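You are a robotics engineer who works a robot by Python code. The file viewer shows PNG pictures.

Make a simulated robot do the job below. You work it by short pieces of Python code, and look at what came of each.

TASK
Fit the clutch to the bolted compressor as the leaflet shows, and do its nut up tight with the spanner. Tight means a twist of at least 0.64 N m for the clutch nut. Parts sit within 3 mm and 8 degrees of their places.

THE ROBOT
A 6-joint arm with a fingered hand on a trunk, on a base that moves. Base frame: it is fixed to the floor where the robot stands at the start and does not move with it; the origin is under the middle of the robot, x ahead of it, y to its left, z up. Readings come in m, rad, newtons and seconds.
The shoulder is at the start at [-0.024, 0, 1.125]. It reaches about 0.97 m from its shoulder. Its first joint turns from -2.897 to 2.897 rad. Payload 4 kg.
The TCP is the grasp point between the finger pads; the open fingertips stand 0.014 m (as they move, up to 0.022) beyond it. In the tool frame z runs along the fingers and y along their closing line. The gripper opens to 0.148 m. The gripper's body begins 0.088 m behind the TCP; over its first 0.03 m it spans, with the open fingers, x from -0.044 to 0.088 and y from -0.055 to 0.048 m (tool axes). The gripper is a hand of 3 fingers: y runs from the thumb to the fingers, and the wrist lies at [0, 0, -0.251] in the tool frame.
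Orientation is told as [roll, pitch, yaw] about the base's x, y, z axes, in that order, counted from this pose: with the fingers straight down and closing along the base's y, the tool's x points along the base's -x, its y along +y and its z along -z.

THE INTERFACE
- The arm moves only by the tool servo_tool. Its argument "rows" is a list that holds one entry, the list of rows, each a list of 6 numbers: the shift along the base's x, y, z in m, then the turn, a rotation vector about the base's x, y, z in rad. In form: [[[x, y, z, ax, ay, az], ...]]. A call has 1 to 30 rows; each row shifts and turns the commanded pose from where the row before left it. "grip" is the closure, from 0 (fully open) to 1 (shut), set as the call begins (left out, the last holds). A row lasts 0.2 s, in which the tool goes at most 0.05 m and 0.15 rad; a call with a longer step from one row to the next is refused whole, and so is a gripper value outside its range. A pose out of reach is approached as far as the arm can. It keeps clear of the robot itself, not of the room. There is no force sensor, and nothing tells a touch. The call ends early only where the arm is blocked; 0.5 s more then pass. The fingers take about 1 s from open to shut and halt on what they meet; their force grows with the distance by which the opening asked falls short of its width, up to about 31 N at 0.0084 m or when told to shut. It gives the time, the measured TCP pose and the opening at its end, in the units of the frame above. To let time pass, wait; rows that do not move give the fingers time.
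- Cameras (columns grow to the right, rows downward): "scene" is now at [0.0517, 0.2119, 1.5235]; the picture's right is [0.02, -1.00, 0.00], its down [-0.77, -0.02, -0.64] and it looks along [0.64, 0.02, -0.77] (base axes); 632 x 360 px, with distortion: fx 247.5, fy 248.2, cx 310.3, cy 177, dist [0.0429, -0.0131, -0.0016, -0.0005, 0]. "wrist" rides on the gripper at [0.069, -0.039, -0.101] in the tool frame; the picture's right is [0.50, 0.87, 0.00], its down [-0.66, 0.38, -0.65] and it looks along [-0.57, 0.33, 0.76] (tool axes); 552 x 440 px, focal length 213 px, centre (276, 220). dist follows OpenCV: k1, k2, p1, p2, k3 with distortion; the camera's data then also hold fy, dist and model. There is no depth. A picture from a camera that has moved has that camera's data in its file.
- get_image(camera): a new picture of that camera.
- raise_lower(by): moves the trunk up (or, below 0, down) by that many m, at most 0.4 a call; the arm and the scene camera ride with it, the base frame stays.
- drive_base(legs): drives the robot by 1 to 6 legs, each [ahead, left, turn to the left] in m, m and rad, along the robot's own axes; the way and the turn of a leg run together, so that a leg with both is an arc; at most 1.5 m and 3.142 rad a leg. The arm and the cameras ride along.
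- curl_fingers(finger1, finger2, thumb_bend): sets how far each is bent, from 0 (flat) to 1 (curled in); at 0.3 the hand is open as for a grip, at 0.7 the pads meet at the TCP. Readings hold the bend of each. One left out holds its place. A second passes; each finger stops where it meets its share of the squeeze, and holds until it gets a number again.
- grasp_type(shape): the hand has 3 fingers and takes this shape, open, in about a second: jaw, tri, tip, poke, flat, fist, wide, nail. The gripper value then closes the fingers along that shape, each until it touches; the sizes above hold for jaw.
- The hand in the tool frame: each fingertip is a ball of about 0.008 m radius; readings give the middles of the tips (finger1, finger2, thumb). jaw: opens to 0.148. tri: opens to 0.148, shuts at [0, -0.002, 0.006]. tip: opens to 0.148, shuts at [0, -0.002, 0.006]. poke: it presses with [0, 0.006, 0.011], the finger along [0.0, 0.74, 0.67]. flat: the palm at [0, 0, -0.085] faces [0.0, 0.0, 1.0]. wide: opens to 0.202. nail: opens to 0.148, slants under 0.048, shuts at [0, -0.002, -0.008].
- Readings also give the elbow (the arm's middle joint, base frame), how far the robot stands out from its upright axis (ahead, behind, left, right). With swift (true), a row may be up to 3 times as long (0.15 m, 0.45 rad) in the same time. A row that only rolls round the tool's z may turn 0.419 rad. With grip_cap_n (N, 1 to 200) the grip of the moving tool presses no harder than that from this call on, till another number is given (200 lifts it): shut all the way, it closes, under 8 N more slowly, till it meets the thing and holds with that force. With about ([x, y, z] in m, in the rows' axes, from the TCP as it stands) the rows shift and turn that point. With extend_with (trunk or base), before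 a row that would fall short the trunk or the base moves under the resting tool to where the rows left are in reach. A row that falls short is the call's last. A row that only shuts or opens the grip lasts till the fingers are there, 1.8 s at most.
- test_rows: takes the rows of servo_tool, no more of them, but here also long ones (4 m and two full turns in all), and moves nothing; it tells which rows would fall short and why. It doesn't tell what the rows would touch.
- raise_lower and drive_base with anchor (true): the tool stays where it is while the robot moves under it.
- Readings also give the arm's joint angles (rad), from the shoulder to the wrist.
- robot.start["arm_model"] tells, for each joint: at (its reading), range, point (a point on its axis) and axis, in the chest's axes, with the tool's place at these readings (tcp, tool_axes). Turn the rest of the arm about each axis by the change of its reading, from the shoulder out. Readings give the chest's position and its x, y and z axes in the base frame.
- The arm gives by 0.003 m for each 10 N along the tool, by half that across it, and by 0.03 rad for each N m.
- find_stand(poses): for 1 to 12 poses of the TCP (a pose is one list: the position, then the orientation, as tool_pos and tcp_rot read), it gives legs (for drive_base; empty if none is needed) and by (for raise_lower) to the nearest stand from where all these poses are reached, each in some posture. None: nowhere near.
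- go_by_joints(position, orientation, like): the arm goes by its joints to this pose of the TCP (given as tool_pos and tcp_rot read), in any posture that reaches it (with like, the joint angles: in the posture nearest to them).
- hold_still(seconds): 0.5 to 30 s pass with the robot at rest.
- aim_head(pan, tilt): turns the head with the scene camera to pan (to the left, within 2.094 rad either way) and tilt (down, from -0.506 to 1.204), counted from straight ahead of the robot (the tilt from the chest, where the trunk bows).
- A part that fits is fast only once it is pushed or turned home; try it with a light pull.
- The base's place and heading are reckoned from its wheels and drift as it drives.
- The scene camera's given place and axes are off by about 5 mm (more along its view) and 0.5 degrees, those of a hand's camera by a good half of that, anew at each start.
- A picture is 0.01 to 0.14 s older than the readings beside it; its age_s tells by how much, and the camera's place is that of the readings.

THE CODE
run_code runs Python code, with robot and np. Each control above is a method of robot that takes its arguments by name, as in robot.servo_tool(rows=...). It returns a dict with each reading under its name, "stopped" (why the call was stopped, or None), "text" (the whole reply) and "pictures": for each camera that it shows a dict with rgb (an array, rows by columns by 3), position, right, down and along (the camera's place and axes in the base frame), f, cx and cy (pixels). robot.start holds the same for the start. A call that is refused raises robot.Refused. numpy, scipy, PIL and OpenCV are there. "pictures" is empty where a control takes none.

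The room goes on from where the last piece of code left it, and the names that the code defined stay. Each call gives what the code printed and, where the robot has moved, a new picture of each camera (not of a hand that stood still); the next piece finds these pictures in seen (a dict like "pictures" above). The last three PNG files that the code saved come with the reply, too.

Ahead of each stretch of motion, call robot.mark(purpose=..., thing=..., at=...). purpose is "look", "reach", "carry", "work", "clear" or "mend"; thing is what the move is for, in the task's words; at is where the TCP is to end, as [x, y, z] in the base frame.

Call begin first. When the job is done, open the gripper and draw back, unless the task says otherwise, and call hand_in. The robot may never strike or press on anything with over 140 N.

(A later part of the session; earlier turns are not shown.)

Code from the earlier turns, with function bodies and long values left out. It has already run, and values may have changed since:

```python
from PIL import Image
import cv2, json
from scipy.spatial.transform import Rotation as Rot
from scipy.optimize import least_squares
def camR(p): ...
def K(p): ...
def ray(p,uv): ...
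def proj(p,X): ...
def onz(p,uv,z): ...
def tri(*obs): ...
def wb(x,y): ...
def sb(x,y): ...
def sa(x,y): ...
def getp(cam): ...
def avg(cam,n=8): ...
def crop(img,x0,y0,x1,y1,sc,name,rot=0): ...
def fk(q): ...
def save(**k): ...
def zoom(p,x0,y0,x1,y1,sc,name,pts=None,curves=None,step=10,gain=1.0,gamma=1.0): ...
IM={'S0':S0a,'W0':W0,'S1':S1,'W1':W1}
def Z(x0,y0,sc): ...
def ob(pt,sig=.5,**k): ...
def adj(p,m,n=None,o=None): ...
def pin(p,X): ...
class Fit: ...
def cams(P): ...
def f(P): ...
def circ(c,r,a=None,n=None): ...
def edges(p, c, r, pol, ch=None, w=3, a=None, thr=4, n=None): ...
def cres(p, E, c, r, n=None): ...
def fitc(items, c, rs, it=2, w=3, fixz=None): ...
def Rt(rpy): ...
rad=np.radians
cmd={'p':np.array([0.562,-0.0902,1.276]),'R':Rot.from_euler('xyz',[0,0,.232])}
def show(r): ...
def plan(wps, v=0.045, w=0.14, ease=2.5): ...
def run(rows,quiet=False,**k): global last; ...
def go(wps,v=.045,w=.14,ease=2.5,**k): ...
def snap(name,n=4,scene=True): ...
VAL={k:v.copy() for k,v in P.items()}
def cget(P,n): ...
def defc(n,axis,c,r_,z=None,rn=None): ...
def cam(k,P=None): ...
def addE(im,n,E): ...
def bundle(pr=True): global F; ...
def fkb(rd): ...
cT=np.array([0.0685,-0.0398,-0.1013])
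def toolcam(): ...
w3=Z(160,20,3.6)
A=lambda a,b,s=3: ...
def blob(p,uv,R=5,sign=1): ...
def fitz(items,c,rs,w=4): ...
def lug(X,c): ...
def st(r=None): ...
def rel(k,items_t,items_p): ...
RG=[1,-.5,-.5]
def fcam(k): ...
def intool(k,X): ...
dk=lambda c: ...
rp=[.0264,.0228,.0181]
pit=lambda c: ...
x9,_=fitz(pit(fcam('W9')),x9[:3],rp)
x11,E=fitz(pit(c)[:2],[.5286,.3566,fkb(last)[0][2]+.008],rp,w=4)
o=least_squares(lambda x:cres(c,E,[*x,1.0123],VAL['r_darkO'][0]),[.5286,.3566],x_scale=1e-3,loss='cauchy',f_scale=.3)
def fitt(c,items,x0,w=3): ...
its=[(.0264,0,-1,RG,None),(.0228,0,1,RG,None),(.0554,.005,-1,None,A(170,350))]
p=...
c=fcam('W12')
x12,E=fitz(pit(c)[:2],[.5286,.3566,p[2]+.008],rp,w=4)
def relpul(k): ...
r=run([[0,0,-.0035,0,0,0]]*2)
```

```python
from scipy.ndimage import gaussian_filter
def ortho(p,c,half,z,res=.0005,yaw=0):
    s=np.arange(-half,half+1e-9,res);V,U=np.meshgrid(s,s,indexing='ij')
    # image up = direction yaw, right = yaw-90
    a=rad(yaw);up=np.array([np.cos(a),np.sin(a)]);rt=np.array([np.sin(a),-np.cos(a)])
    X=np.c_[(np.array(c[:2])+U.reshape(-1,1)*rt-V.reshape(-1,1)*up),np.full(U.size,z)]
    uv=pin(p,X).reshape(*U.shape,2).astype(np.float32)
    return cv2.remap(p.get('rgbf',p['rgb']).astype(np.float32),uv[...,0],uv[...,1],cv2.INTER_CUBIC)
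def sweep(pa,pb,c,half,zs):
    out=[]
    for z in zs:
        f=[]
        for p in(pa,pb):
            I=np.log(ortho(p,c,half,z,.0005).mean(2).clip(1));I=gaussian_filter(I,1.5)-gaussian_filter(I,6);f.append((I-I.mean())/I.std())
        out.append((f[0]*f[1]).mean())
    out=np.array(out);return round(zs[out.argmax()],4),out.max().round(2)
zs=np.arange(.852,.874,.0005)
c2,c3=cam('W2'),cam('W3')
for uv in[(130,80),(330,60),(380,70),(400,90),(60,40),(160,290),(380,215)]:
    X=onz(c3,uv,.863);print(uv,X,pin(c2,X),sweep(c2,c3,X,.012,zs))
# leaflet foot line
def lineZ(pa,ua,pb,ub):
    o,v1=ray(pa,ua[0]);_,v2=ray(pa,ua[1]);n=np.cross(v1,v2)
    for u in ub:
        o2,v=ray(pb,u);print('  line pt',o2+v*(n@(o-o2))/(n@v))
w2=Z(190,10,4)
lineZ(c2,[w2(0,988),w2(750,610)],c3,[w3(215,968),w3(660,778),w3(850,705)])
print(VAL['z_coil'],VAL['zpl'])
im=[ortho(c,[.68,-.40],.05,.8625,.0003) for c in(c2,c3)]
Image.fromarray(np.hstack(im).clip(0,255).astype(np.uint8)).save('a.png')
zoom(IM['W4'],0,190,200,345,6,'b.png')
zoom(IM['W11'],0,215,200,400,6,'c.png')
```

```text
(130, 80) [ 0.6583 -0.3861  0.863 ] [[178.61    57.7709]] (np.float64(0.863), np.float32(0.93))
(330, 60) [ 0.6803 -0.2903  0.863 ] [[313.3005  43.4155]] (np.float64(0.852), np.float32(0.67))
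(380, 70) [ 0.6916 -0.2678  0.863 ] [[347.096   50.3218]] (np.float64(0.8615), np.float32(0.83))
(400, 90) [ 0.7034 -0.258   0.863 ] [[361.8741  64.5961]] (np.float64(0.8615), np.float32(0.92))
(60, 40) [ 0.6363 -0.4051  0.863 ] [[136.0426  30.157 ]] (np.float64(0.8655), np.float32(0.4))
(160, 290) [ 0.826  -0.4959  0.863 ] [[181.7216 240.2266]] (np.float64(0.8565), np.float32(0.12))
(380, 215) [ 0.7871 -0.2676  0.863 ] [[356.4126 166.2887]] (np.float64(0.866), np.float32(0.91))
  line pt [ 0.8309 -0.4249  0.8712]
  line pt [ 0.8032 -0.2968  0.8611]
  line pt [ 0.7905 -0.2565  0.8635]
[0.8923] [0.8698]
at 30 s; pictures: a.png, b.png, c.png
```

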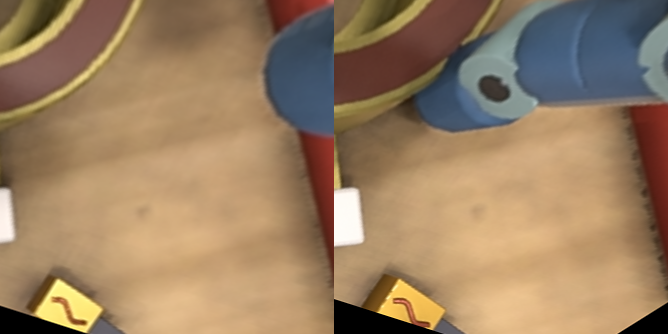

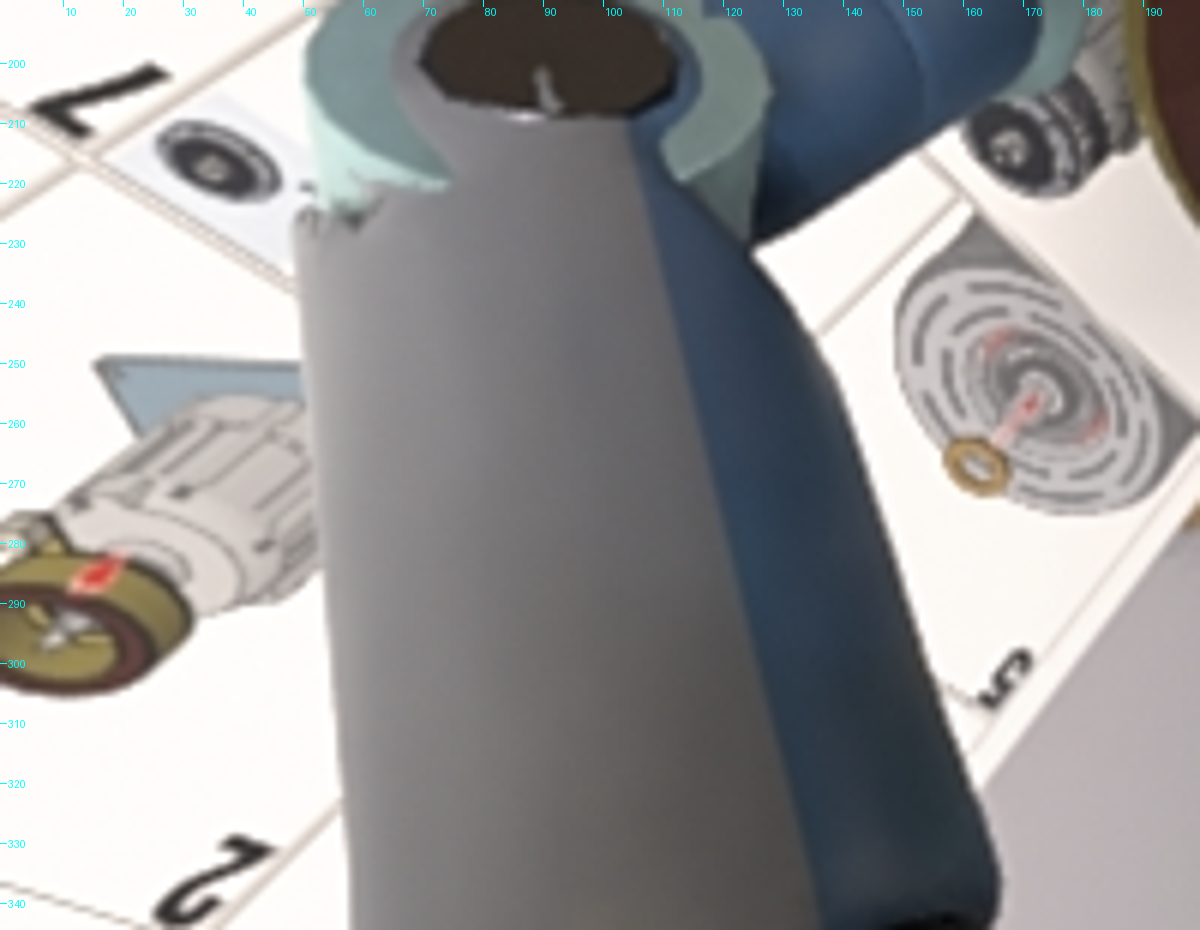

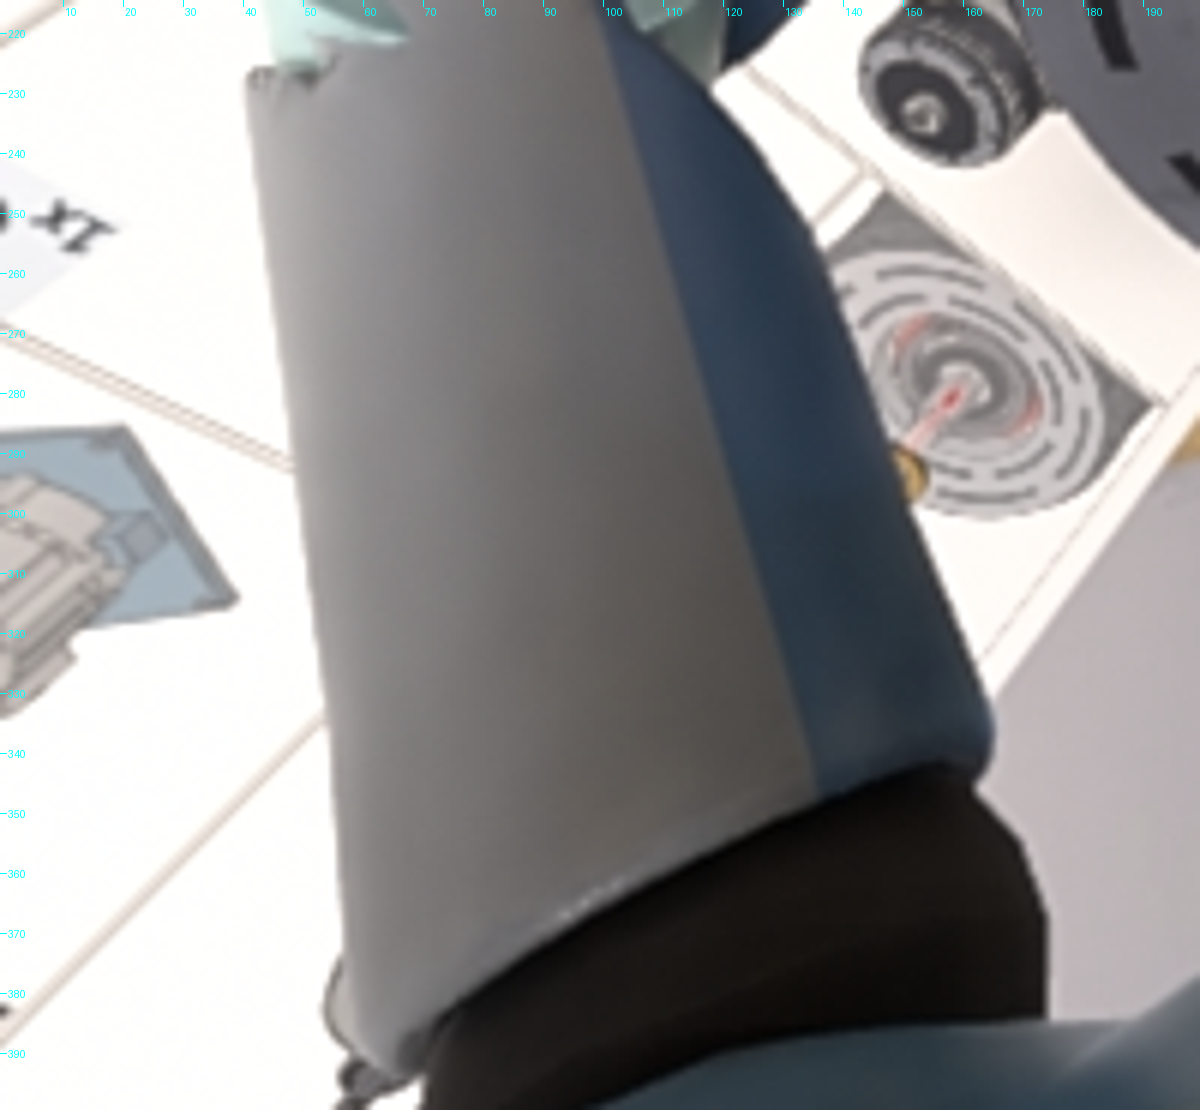

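```python
for k in('ring','shim','nut','spring','hub'):print(k,VAL[k])
cs1,cw1=cam('S1'),cam('W1')
im=[ortho(c,[.545,.15],.12,.874,.0004,13.4) for c in(cs1,cw1)]
Image.fromarray(np.hstack(im).clip(0,255).astype(np.uint8)).save('a.png')
x,E=fitc([(cs1,0,1,[1,0,0],None),(cs1,1,-1,[1,0,0],None),(cw1,0,1,[1,0,0],None),(cw1,1,-1,[1,0,0],None)],VAL['ring'],[.023,.018],3,w=1.5)
x,E=fitc([(cs1,0,1,[-1,0,1],None),(cs1,1,-1,[-1,0,1],None),(cw1,0,1,[-1,0,1],None),(cw1,1,-1,[-1,0,1],None)],VAL['shim'],[.012,.006],3,w=1.5)
```

```text
ring [0.5036 0.2023 0.8752]
shim [0.5182 0.1444 0.8763]
nut [0.5273 0.1017 0.8711]
spring [0.66   0.0787 0.8679]
hub [0.5463 0.5373 0.8807]
fit [0.5041 0.2033 0.8744 0.024  0.0177] n [90, 76, 88, 72] med 0.195
fit [0.5182 0.1451 0.8755 0.0132 0.0054] n [90, 90, 90, 90] med 0.099
at 30 s; pictures: a.png
```

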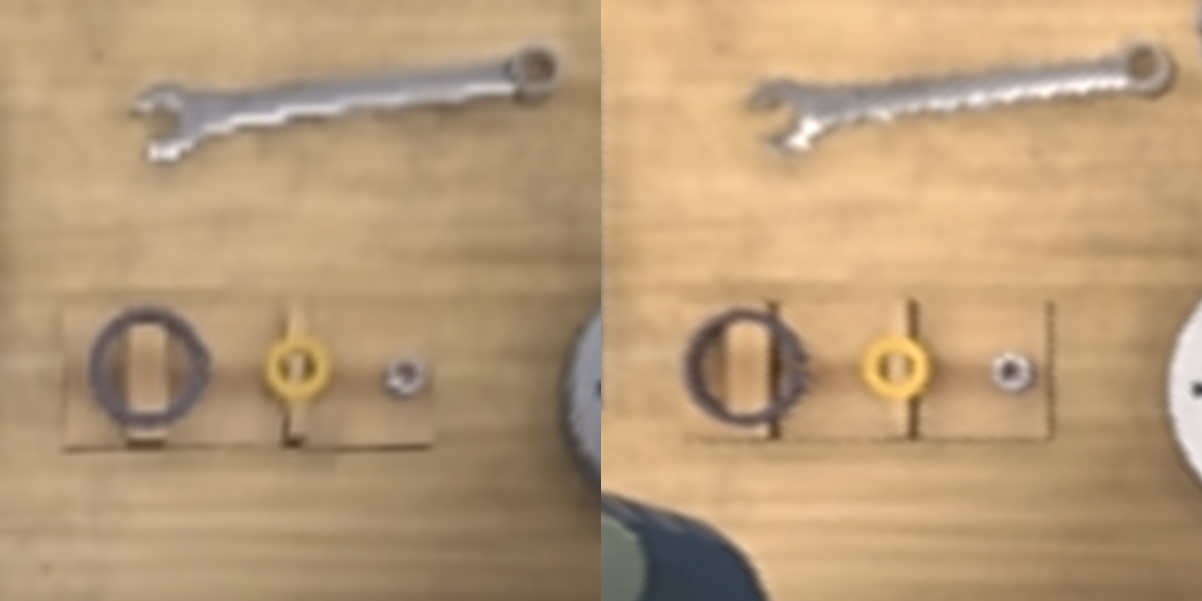

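```python
robot.mark(purpose="clear",thing="pulley",at=[0.529,0.357,1.07])
r=run([[0,0,.007,0,0,0],[0,0,.0065,0,0,0]],quiet=True)
r=robot.grasp_type(shape="nail");last=r;show(r)
r=go([([0.529,0.357,1.05],None)],v=.03,ease=1,quiet=True)
robot.mark(purpose="reach",thing="snap ring",at=[0.504,0.203,0.878])
r=go([([0.524,0.325,1.08],53),([0.508,0.23,1.06],66),([0.503,0.198,0.99],73),([0.504,0.203,0.925],73.4)],v=.04,ease=1.5,grip=.6);st()
snap('14')
```

```text
t 31.5 pos [0.5281, 0.3571, 1.0022] rot [-0.001, -0.001, 0.866] w 0.1402 stopped None
  cmd [0.5292 0.3575 1.0025] yaw [ 0.   0.  49.4] err mm [-1.1 -0.4 -0.3] mrad [ 0. -1.  4.]
  bend [0.31, 0.32, 0.32] tips [[0.0703, 0.0398, 0.0059], [-0.0669, 0.0386, 0.0075], [-0.0001, -0.0804, 0.0057]] 
  q [-0.623, 0.318, 0.0, 1.859, -0.103, 0.859, -1.518] chest [0.1776, -0.0013, 1.1281]
t 35.2 pos [0.5018, 0.2027, 0.9234] rot [-0.001, 0.003, 1.276] w 0.0569 stopped None
  cmd [0.504 0.203 0.925] yaw [ 0.   0.  73.4] err mm [-2.2 -0.3 -1.6] mrad [-3. -0. -5.]
  bend [0.56, 0.56, 0.47] tips [[0.0313, 0.0176, -0.0024], [-0.032, 0.0184, -0.0021], [0.0001, -0.0369, -0.0016]] 
  q [-0.367, 0.223, 0.0, 2.32, -0.108, 0.48, -2.154] chest [0.1776, -0.0014, 1.1281]
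  FK [0.501  0.2023 0.9226] [-0.    0.21 73.15] FK-cmd [-3.  -0.7 -2.4]
at 35 s; pictures: scene, wrist
```

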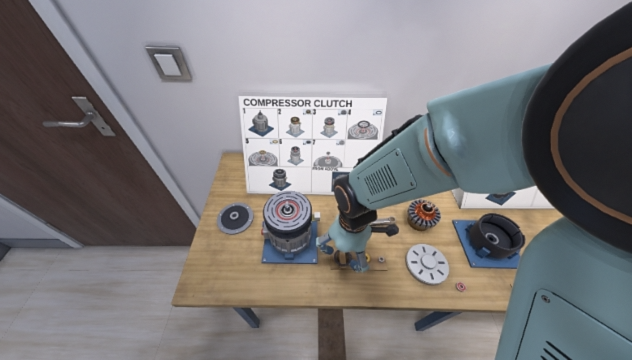

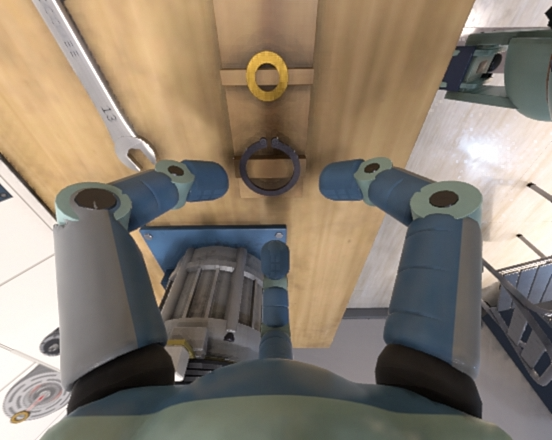

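```python
c=fcam('W14');tc=toolcam()
x,E=fitc([(c,0,1,[1,0,0],A(-40,250)),(c,1,-1,[1,0,0],A(-40,250))],[.504,.203,.8745],[.0235,.018],3,w=4,fixz=.8745)
xs,Es=fitc([(c,0,1,[-1,-.5,1],None),(c,1,-1,[-1,-.5,1],None)],[.5182,.1451,.875],[.0125,.0065],3,w=4,fixz=.875)
zoom(IM['W14'],170,40,380,290,5,'a.png',curves=E+Es,pts=pin(tc,np.array(last['fingertips'])),gamma=.8)
zoom(IM['W14'],0,0,180,190,5,'b.png')
zoom(IM['W14'],130,220,300,400,6,'c.png',gamma=.7)
```

```text
fit [0.503  0.2032 0.8745 0.0235 0.0171] n [89, 63] med 0.121
fit [0.5171 0.1449 0.875  0.0123 0.0071] n [90, 90] med 0.102
at 35 s; pictures: a.png, b.png, c.png
```

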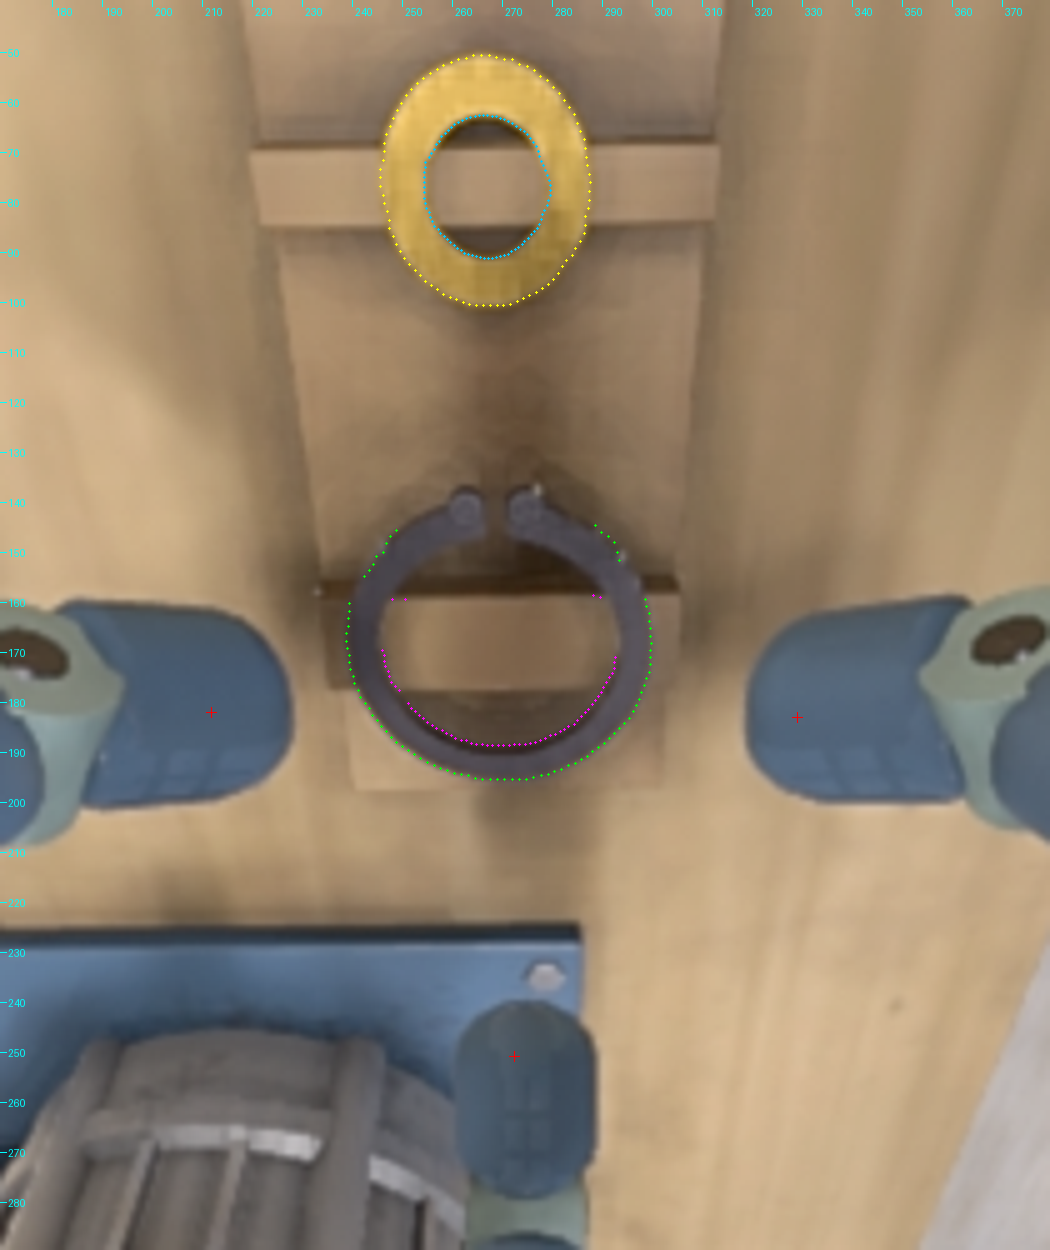

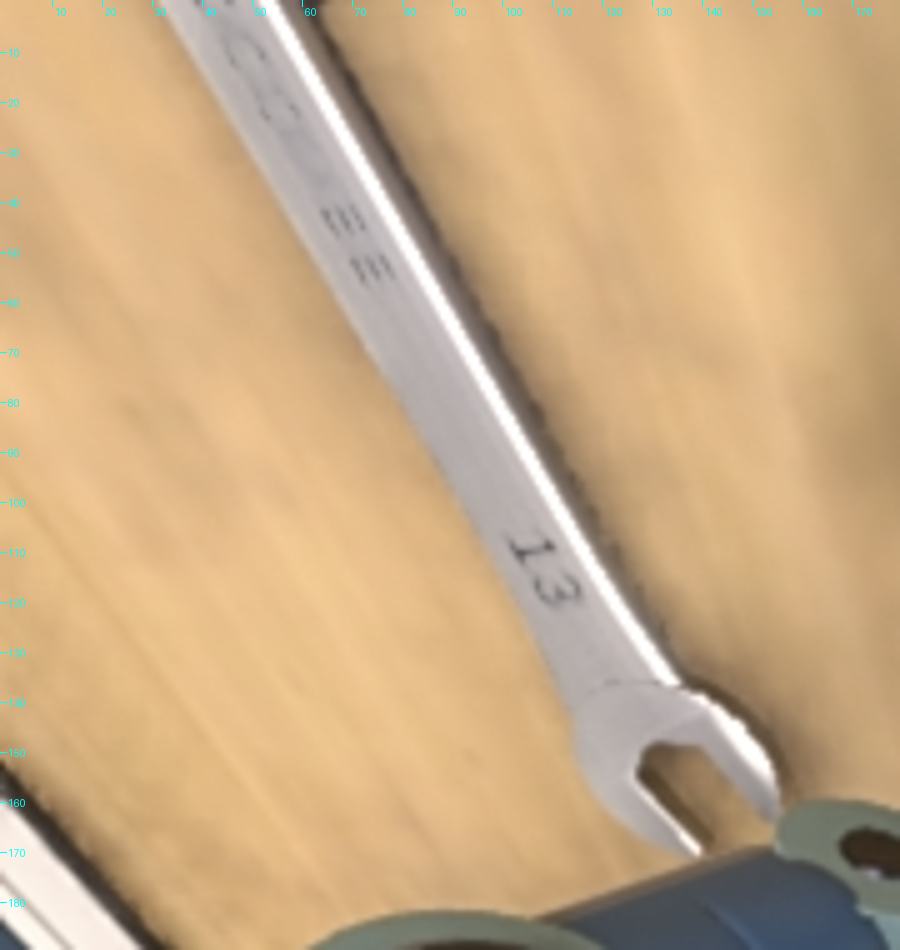

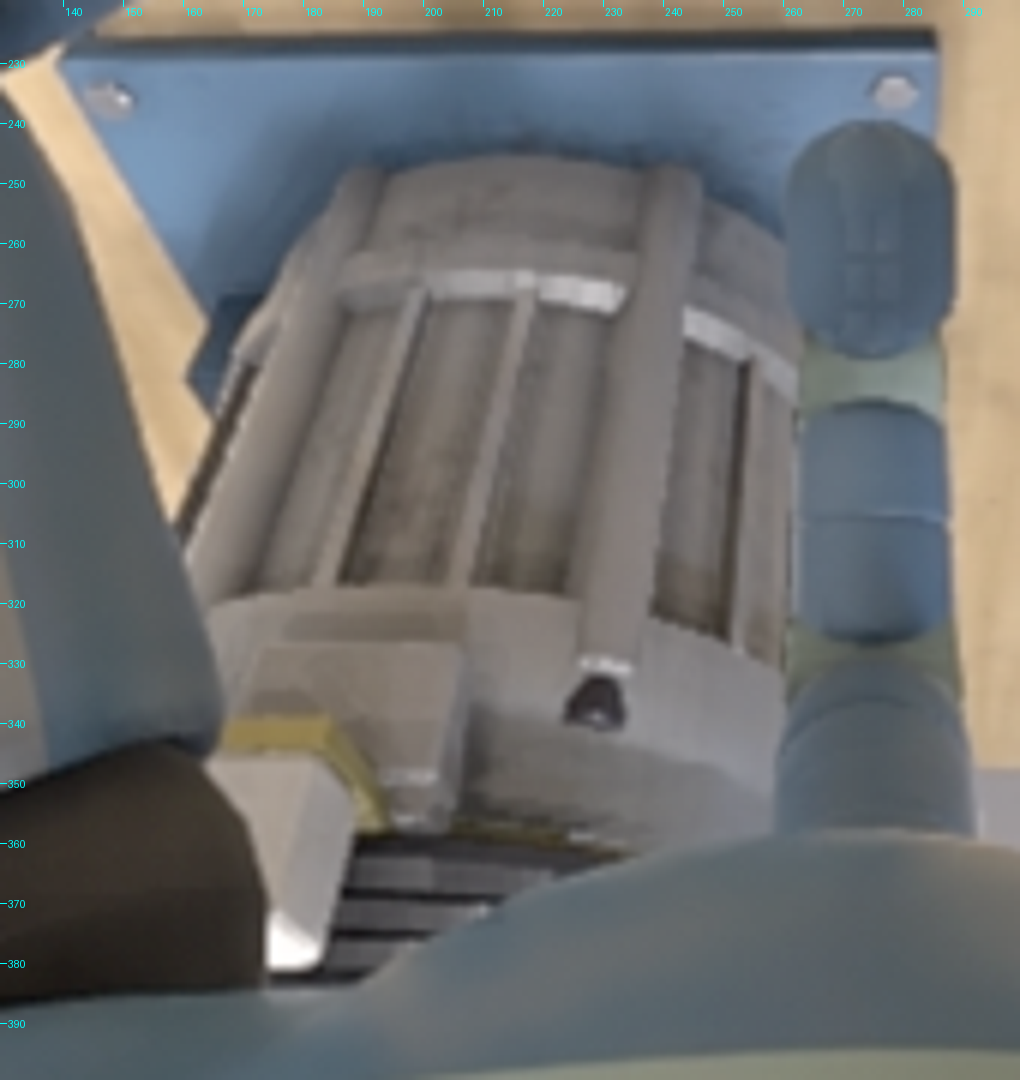

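```python
VAL['mW'][0]-=.0015
c=fcam('W14');tc=toolcam();print(pin(tc,np.array(last['fingertips'])))
AX,_=fitz(dk(fcam('W12')),[.5286,.3566,1.0123],[VAL['r_darkO'][0]],w=4);fitz(dk(fcam('W6')),[.5286,.3566,1.0123],[VAL['r_darkO'][0]],w=4)
xr,E=fitc([(c,0,1,[1,0,0],A(-40,250)),(c,1,-1,[1,0,0],A(20,190))],[.504,.203,.8745],[.0235,.018],3,w=3,fixz=.8745)
q=Z(170,40,5)
nh=np.array([np.cos(rad(13.4)),np.sin(rad(13.4)),0]);th=np.array([-nh[1],nh[0],0])
T=onz(c,q(500,594),.8725);o,v=ray(c,q(500,576));print('rib edge',(T-xr[:3])@th,(onz(c,q(500,690),.8725)-xr[:3])@th,'foot',o+v*((T-o)@th)/(v@th))
print('rib ends',(onz(c,q(318,594),.8725)-xr[:3])@nh,(onz(c,q(680,594),.8725)-xr[:3])@nh)
w14=Z(130,220,6)
for n,uv in(('cpFR',w14(893,92)),('cpBR',w14(112,99))):print(n,VAL[n],onz(c,uv,VAL['zpl'][0]-.0005))
for nm,uv,ang,off in[('f1 j1',(440,199),30,.011),('f1 j2',q(1008,640),30,.009)]:
    e=np.array([np.cos(rad(ang)),np.sin(rad(ang)),0]);n=np.array([-e[1],e[0],0]);n*=np.sign(n@cT)
    o,v=ray(tc,uv);X=o+v*(off-n@o)/(n@v);print(nm,X@e,X[2])
```

```text
[[331.7707 182.9118]
 [274.4406 250.7716]
 [214.6787 181.9979]]
fitz [0.53   0.3577 1.0122] [73] 0.106
fitz [0.5298 0.3561 1.0121] [73] 0.111
fit [0.5045 0.2036 0.8745 0.0235 0.0171] n [89, 55] med 0.111
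rib edge -0.008720133135221093 0.007558906496936245 foot [0.5064 0.1951 0.8661]
rib ends 0.027215376437409042 -0.02725843669101187
cpFR [0.4789 0.275  0.8699] [0.4801 0.2753 0.8693]
cpBR [0.6092 0.3064 0.8697] [0.6093 0.3064 0.8693]
f1 j1 0.06361709187086168 -0.04980133807823493
f1 j2 0.05392639348070034 -0.01696641267118637
at 35 s; pictures: none, as the robot has not moved
```

```python
p=cmd['p']+[.0038,-.0021,0]
r=go([([p[0],p[1],.905],None),([p[0],p[1],.883],None)],v=.015,ease=1.5,grip=.555);st()
snap('15',scene=False);c=fcam('W15')
rit=lambda c:[(c,0,1,[1,0,0],np.r_[A(40,170),A(225,255),A(315,345)])]
x,E=fitc(rit(c),xr[:3],[.0235],3,w=4,fixz=.8745);print('ring in tool',intool('W15',x[:3]))
xs15,Es=fitc([(c,0,1,[-1,-.5,1],None),(c,1,-1,[-1,-.5,1],None)],[.5186,.1453,.875],[.0123,.0071],3,w=4,fixz=.875)
zoom(IM['W15'],170,40,380,290,5,'a.png',curves=E+Es,pts=pin(tc,np.array(last['fingertips'])),gamma=.8)
```

```text
t 36.4 pos [0.5068, 0.2011, 0.8824] rot [0.0, 0.005, 1.287] w 0.0654 stopped None
  cmd [0.5078 0.2009 0.883 ] yaw [ 0.   0.  73.4] err mm [-1.   0.2 -0.6] mrad [-5.  1.  6.]
  bend [0.53, 0.53, 0.48] tips [[0.0361, 0.021, 0.0018], [-0.0348, 0.0199, 0.002], [0.0002, -0.0406, 0.0014]] 
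  q [-0.351, 0.339, 0.0, 2.321, -0.134, 0.363, -2.149] chest [0.1777, -0.0013, 1.1281]
  FK [0.5055 0.201  0.8807] [ 0.03  0.21 73.64] FK-cmd [-2.3  0.1 -2.3]
fit [0.5046 0.2029 0.8745 0.0239] n [57] med 0.193
ring in tool [-0.0016  0.0014  0.0062]
fit [0.5188 0.145  0.875  0.0122 0.007 ] n [90, 86] med 0.197
at 36 s; pictures: scene, wrist, a.png
```

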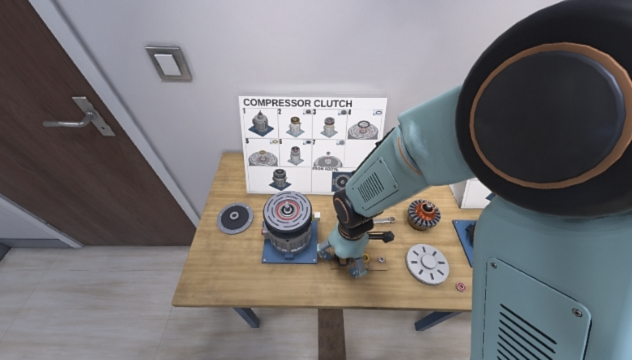

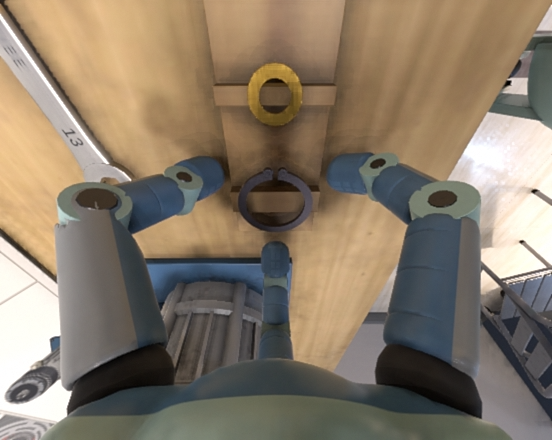

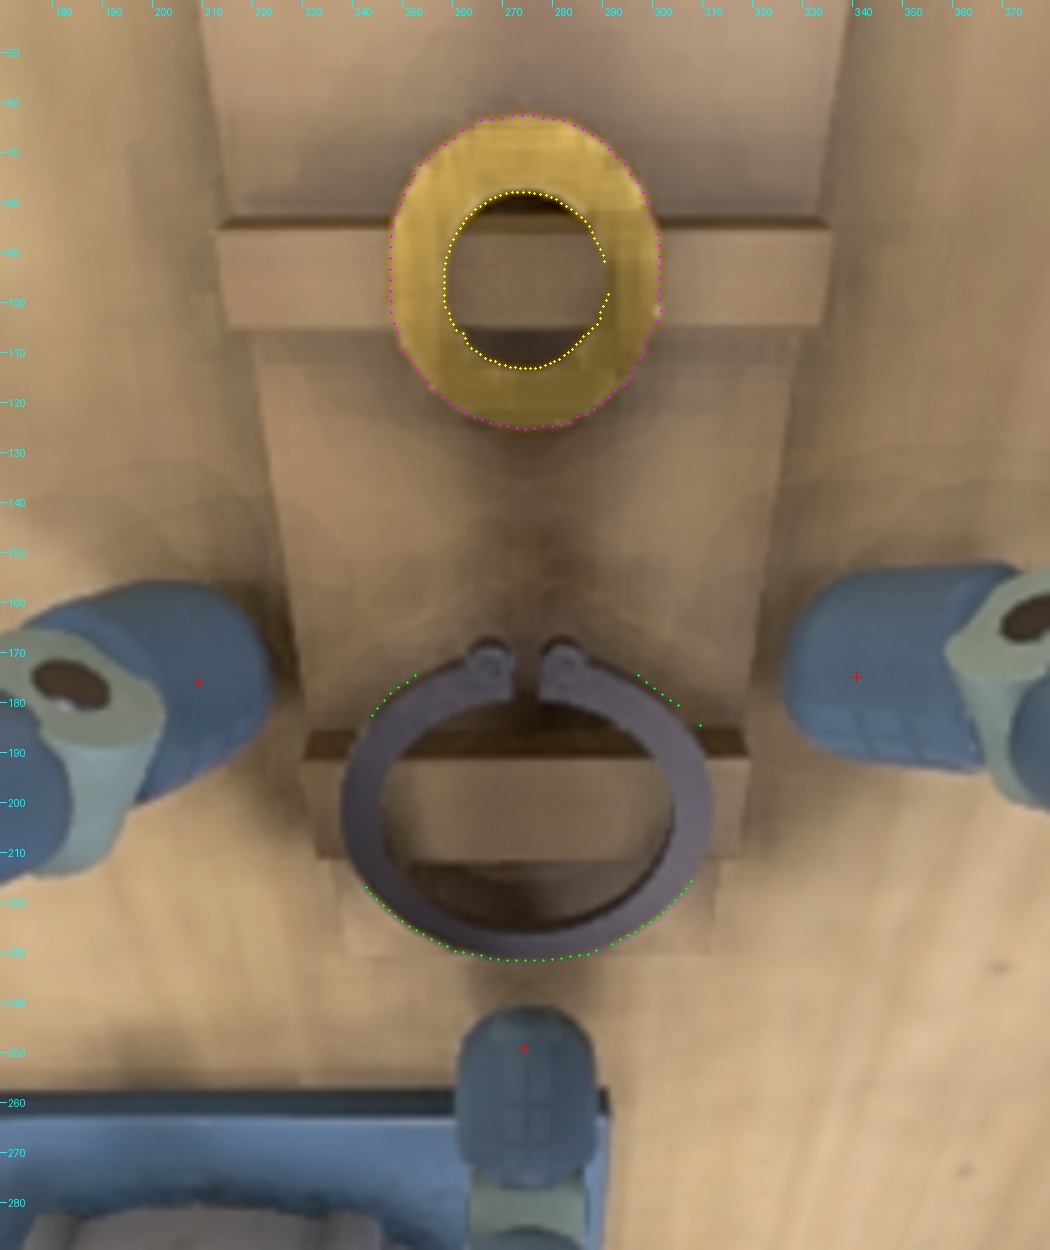

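```python
robot.mark(purpose="mend",thing="snap ring (level fingertips)",at=[0.5053,0.2,0.882])
r=go([(cmd['p']+[0,0,.018],None)],v=.018,ease=0,quiet=True)
r=robot.grasp_type(shape="jaw");last=r
r=run([[0]*6],grip=.58);st()
robot.mark(purpose="reach",thing="snap ring",at=[0.5053,0.2,0.881])
p=cmd['p']+[0,-.001,0]
r=go([([p[0],p[1],.8835],None)],v=.007,ease=1.5);st()
snap('16',scene=False);c=fcam('W16')
x,E=fitc(rit(c),xr[:3],[.0235],3,w=4,fixz=.8745);print('ring in tool',intool('W16',x[:3]))
zoom(IM['W16'],190,120,360,290,7,'a.png',curves=E,pts=pin(tc,np.array(last['fingertips'])),gamma=.8)
```

```text
t 40.3 pos [0.5056, 0.202, 0.9] rot [-0.002, 0.001, 1.286] w 0.0606 stopped None
  cmd [0.5078 0.2009 0.901 ] yaw [ 0.   0.  73.4] err mm [-2.2  1.1 -1. ] mrad [-2. -2.  5.]
  bend [0.54, 0.54, 0.53] tips [[0.0328, 0.0189, 0.0068], [-0.0326, 0.0179, 0.006], [-0.0003, -0.0388, 0.0061]] 
  q [-0.353, 0.29, 0.0, 2.32, -0.12, 0.412, -2.162] chest [0.1776, -0.0014, 1.1281]
  FK [0.5053 0.2006 0.8985] [-0.02  0.18 73.62] FK-cmd [-2.5 -0.3 -2.5]
t 41.4 pos [0.5066, 0.2008, 0.8828] rot [0.0, 0.003, 1.285] w 0.0616 stopped None
  cmd [0.5078 0.1999 0.8835] yaw [ 0.   0.  73.4] err mm [-1.2  0.9 -0.7] mrad [-3.  1.  4.]
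  bend [0.53, 0.54, 0.53] tips [[0.0344, 0.0193, 0.0063], [-0.0337, 0.0187, 0.0062], [-0.0003, -0.0388, 0.0061]] 
  q [-0.349, 0.335, 0.0, 2.323, -0.134, 0.361, -2.15] chest [0.1777, -0.0013, 1.1281]
  FK [0.5062 0.2005 0.8818] [-0.12  0.05 73.58] FK-cmd [-1.6  0.6 -1.7]
fit [0.5055 0.2041 0.8745 0.0241] n [56] med 0.197
ring in tool [-0.0032  0.0017  0.0073]
at 41 s; pictures: scene, wrist, a.png
```

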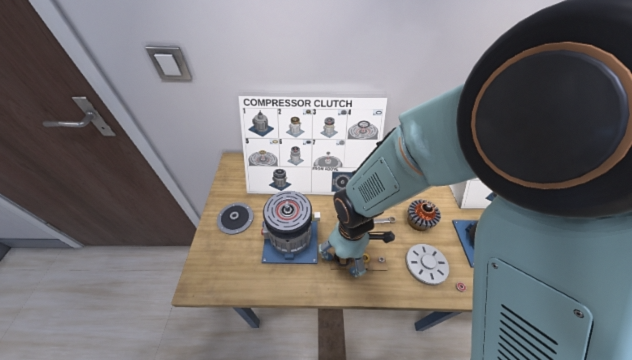

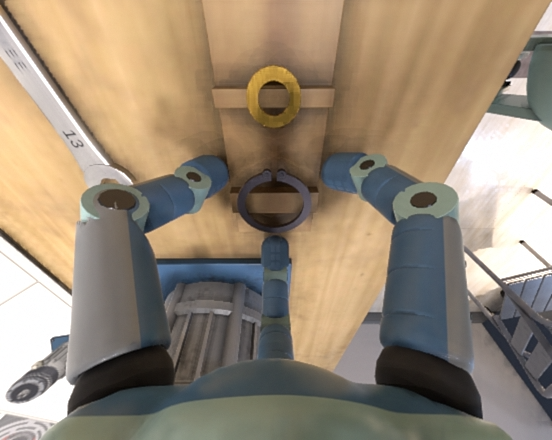

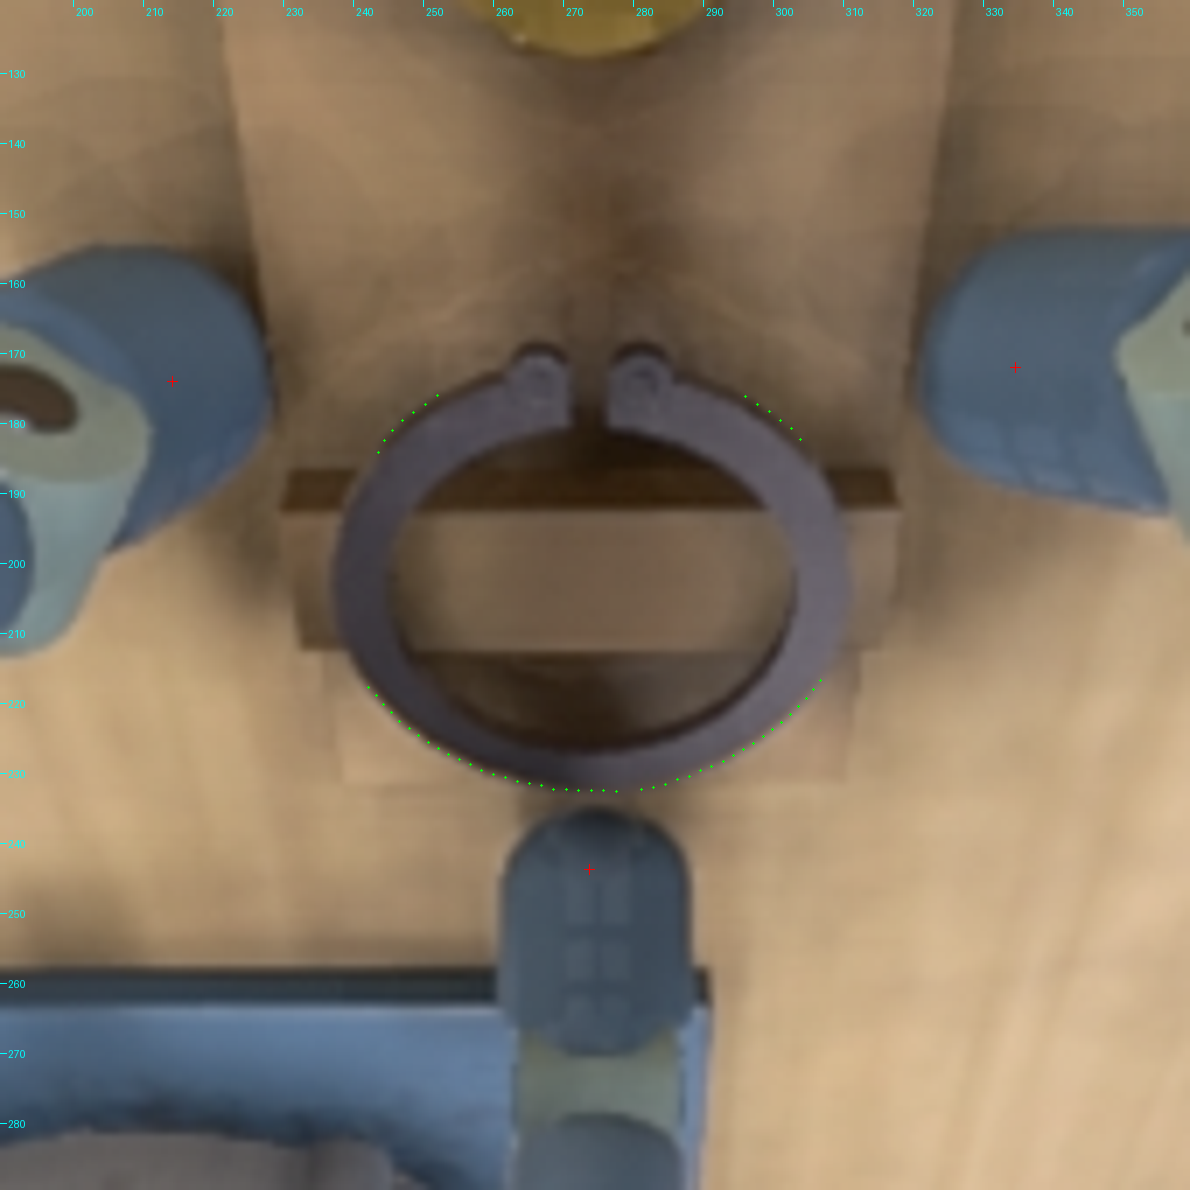

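```python
r=run([[0]*6],grip=1.0,grip_cap_n=6);st()
snap('17',scene=False);c=fcam('W17')
x,E=fitc(rit(c),x[:3]+[.0008,-.0035,0],[.024],3,w=4,fixz=.8745);print('ring in tool',intool('W17',x[:3]))
zoom(IM['W17'],190,120,360,290,7,'a.png',curves=E,pts=pin(tc,np.array(last['fingertips'])),gamma=.8)
```

```text
t 42.7 pos [0.5056, 0.2004, 0.8839] rot [-0.002, 0.001, 1.285] w 0.0441 stopped None
  cmd [0.5078 0.1999 0.8835] yaw [ 0.   0.  73.4] err mm [-2.2  0.5  0.4] mrad [-2. -2.  4.]
  bend [0.59, 0.59, 0.58] tips [[0.0239, 0.0136, 0.0047], [-0.025, 0.0137, 0.0056], [-0.0001, -0.0286, 0.0055]] 
  q [-0.349, 0.335, 0.0, 2.325, -0.134, 0.363, -2.15] chest [0.1775, -0.0013, 1.1281]
  FK [0.5047 0.1996 0.8816] [ 0.01  0.22 73.59] FK-cmd [-3.1 -0.3 -1.9]
fit [0.505  0.1993 0.8745 0.0239] n [46] med 0.089
ring in tool [ 0.0002 -0.0004  0.0071]
at 43 s; pictures: scene, wrist, a.png
```

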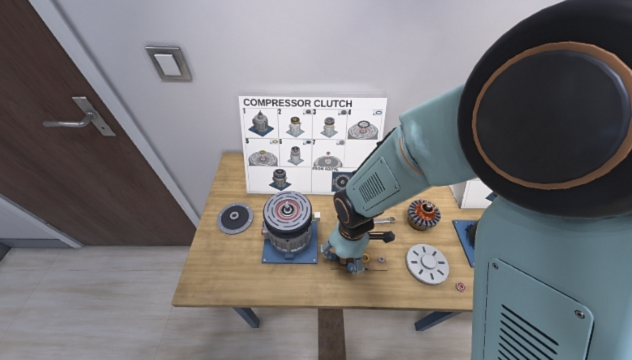

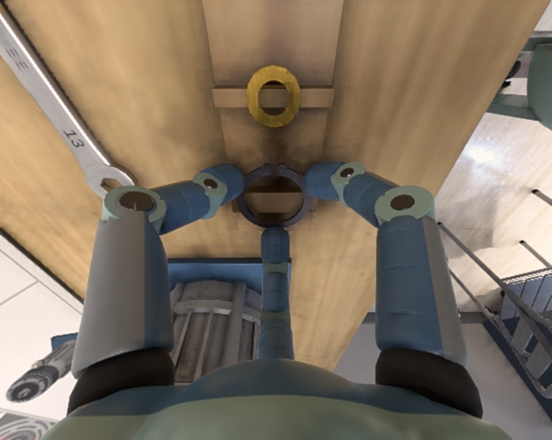

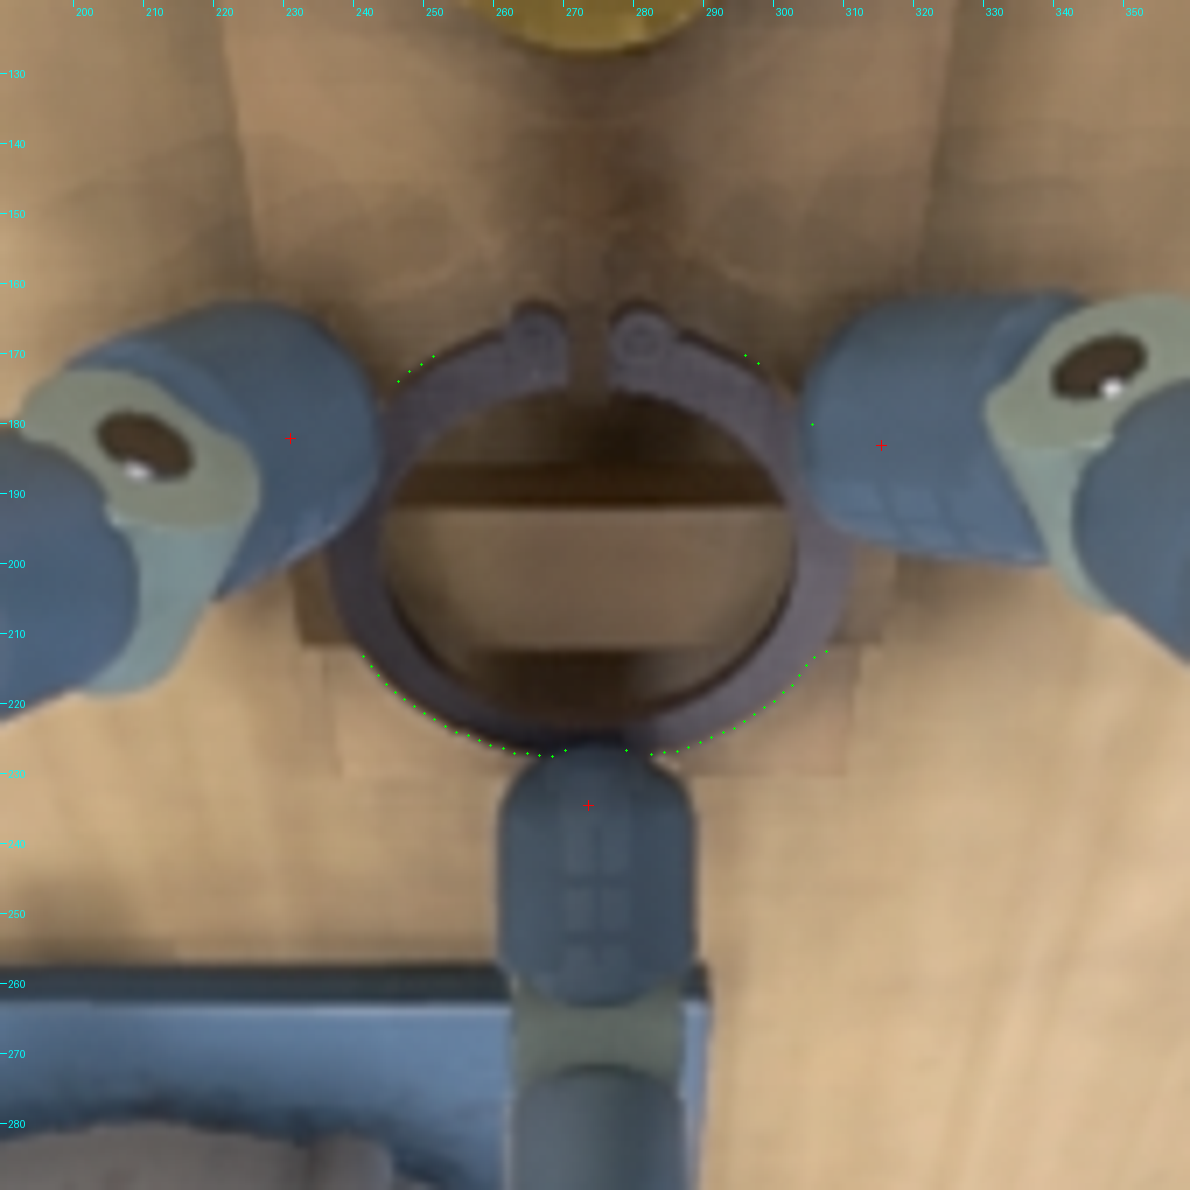

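```python
robot.mark(purpose="carry",thing="snap ring",at=[0.53,0.357,1.03])
rows=[[0,0,.006,0,0,0],[0,0,.008,0,0,0],[0,0,.012,0,0,0]]
p0=cmd['p'].copy();cmd['p']=p0+[0,0,.026]
rows+=plan([([0.507,0.20,0.99],None),([0.512,0.235,1.062],None),([0.527,0.325,1.082],None),([0.5312,0.357,1.07],None)],v=.04,ease=2);cmd['p']=p0
r=run(rows);st()
snap('18',scene=False);c=fcam('W18')
zoom(IM['W18'],190,100,360,270,7,'a.png',gamma=.7)
```

```text
t 45.5 pos [0.5314, 0.3568, 1.0704] rot [-0.002, 0.006, 1.285] w 0.0 stopped None
  cmd [0.5312 0.357  1.07  ] yaw [ 0.   0.  73.4] err mm [ 0.2 -0.2  0.4] mrad [-6. -0.  4.]
  bend [0.7, 0.7, 0.7] tips [[0.0066, 0.0027, 0.007], [-0.0065, 0.0028, 0.0062], [-0.0007, -0.0073, 0.006]] 
  q [-0.63, 0.236, 0.0, 1.763, -0.094, 1.044, -1.948] chest [0.1776, -0.0012, 1.1281]
  FK [0.5301 0.3562 1.0689] [-0.01  0.44 73.58] FK-cmd [-1.1 -0.8 -1.1]
at 46 s; pictures: scene, wrist, a.png
```

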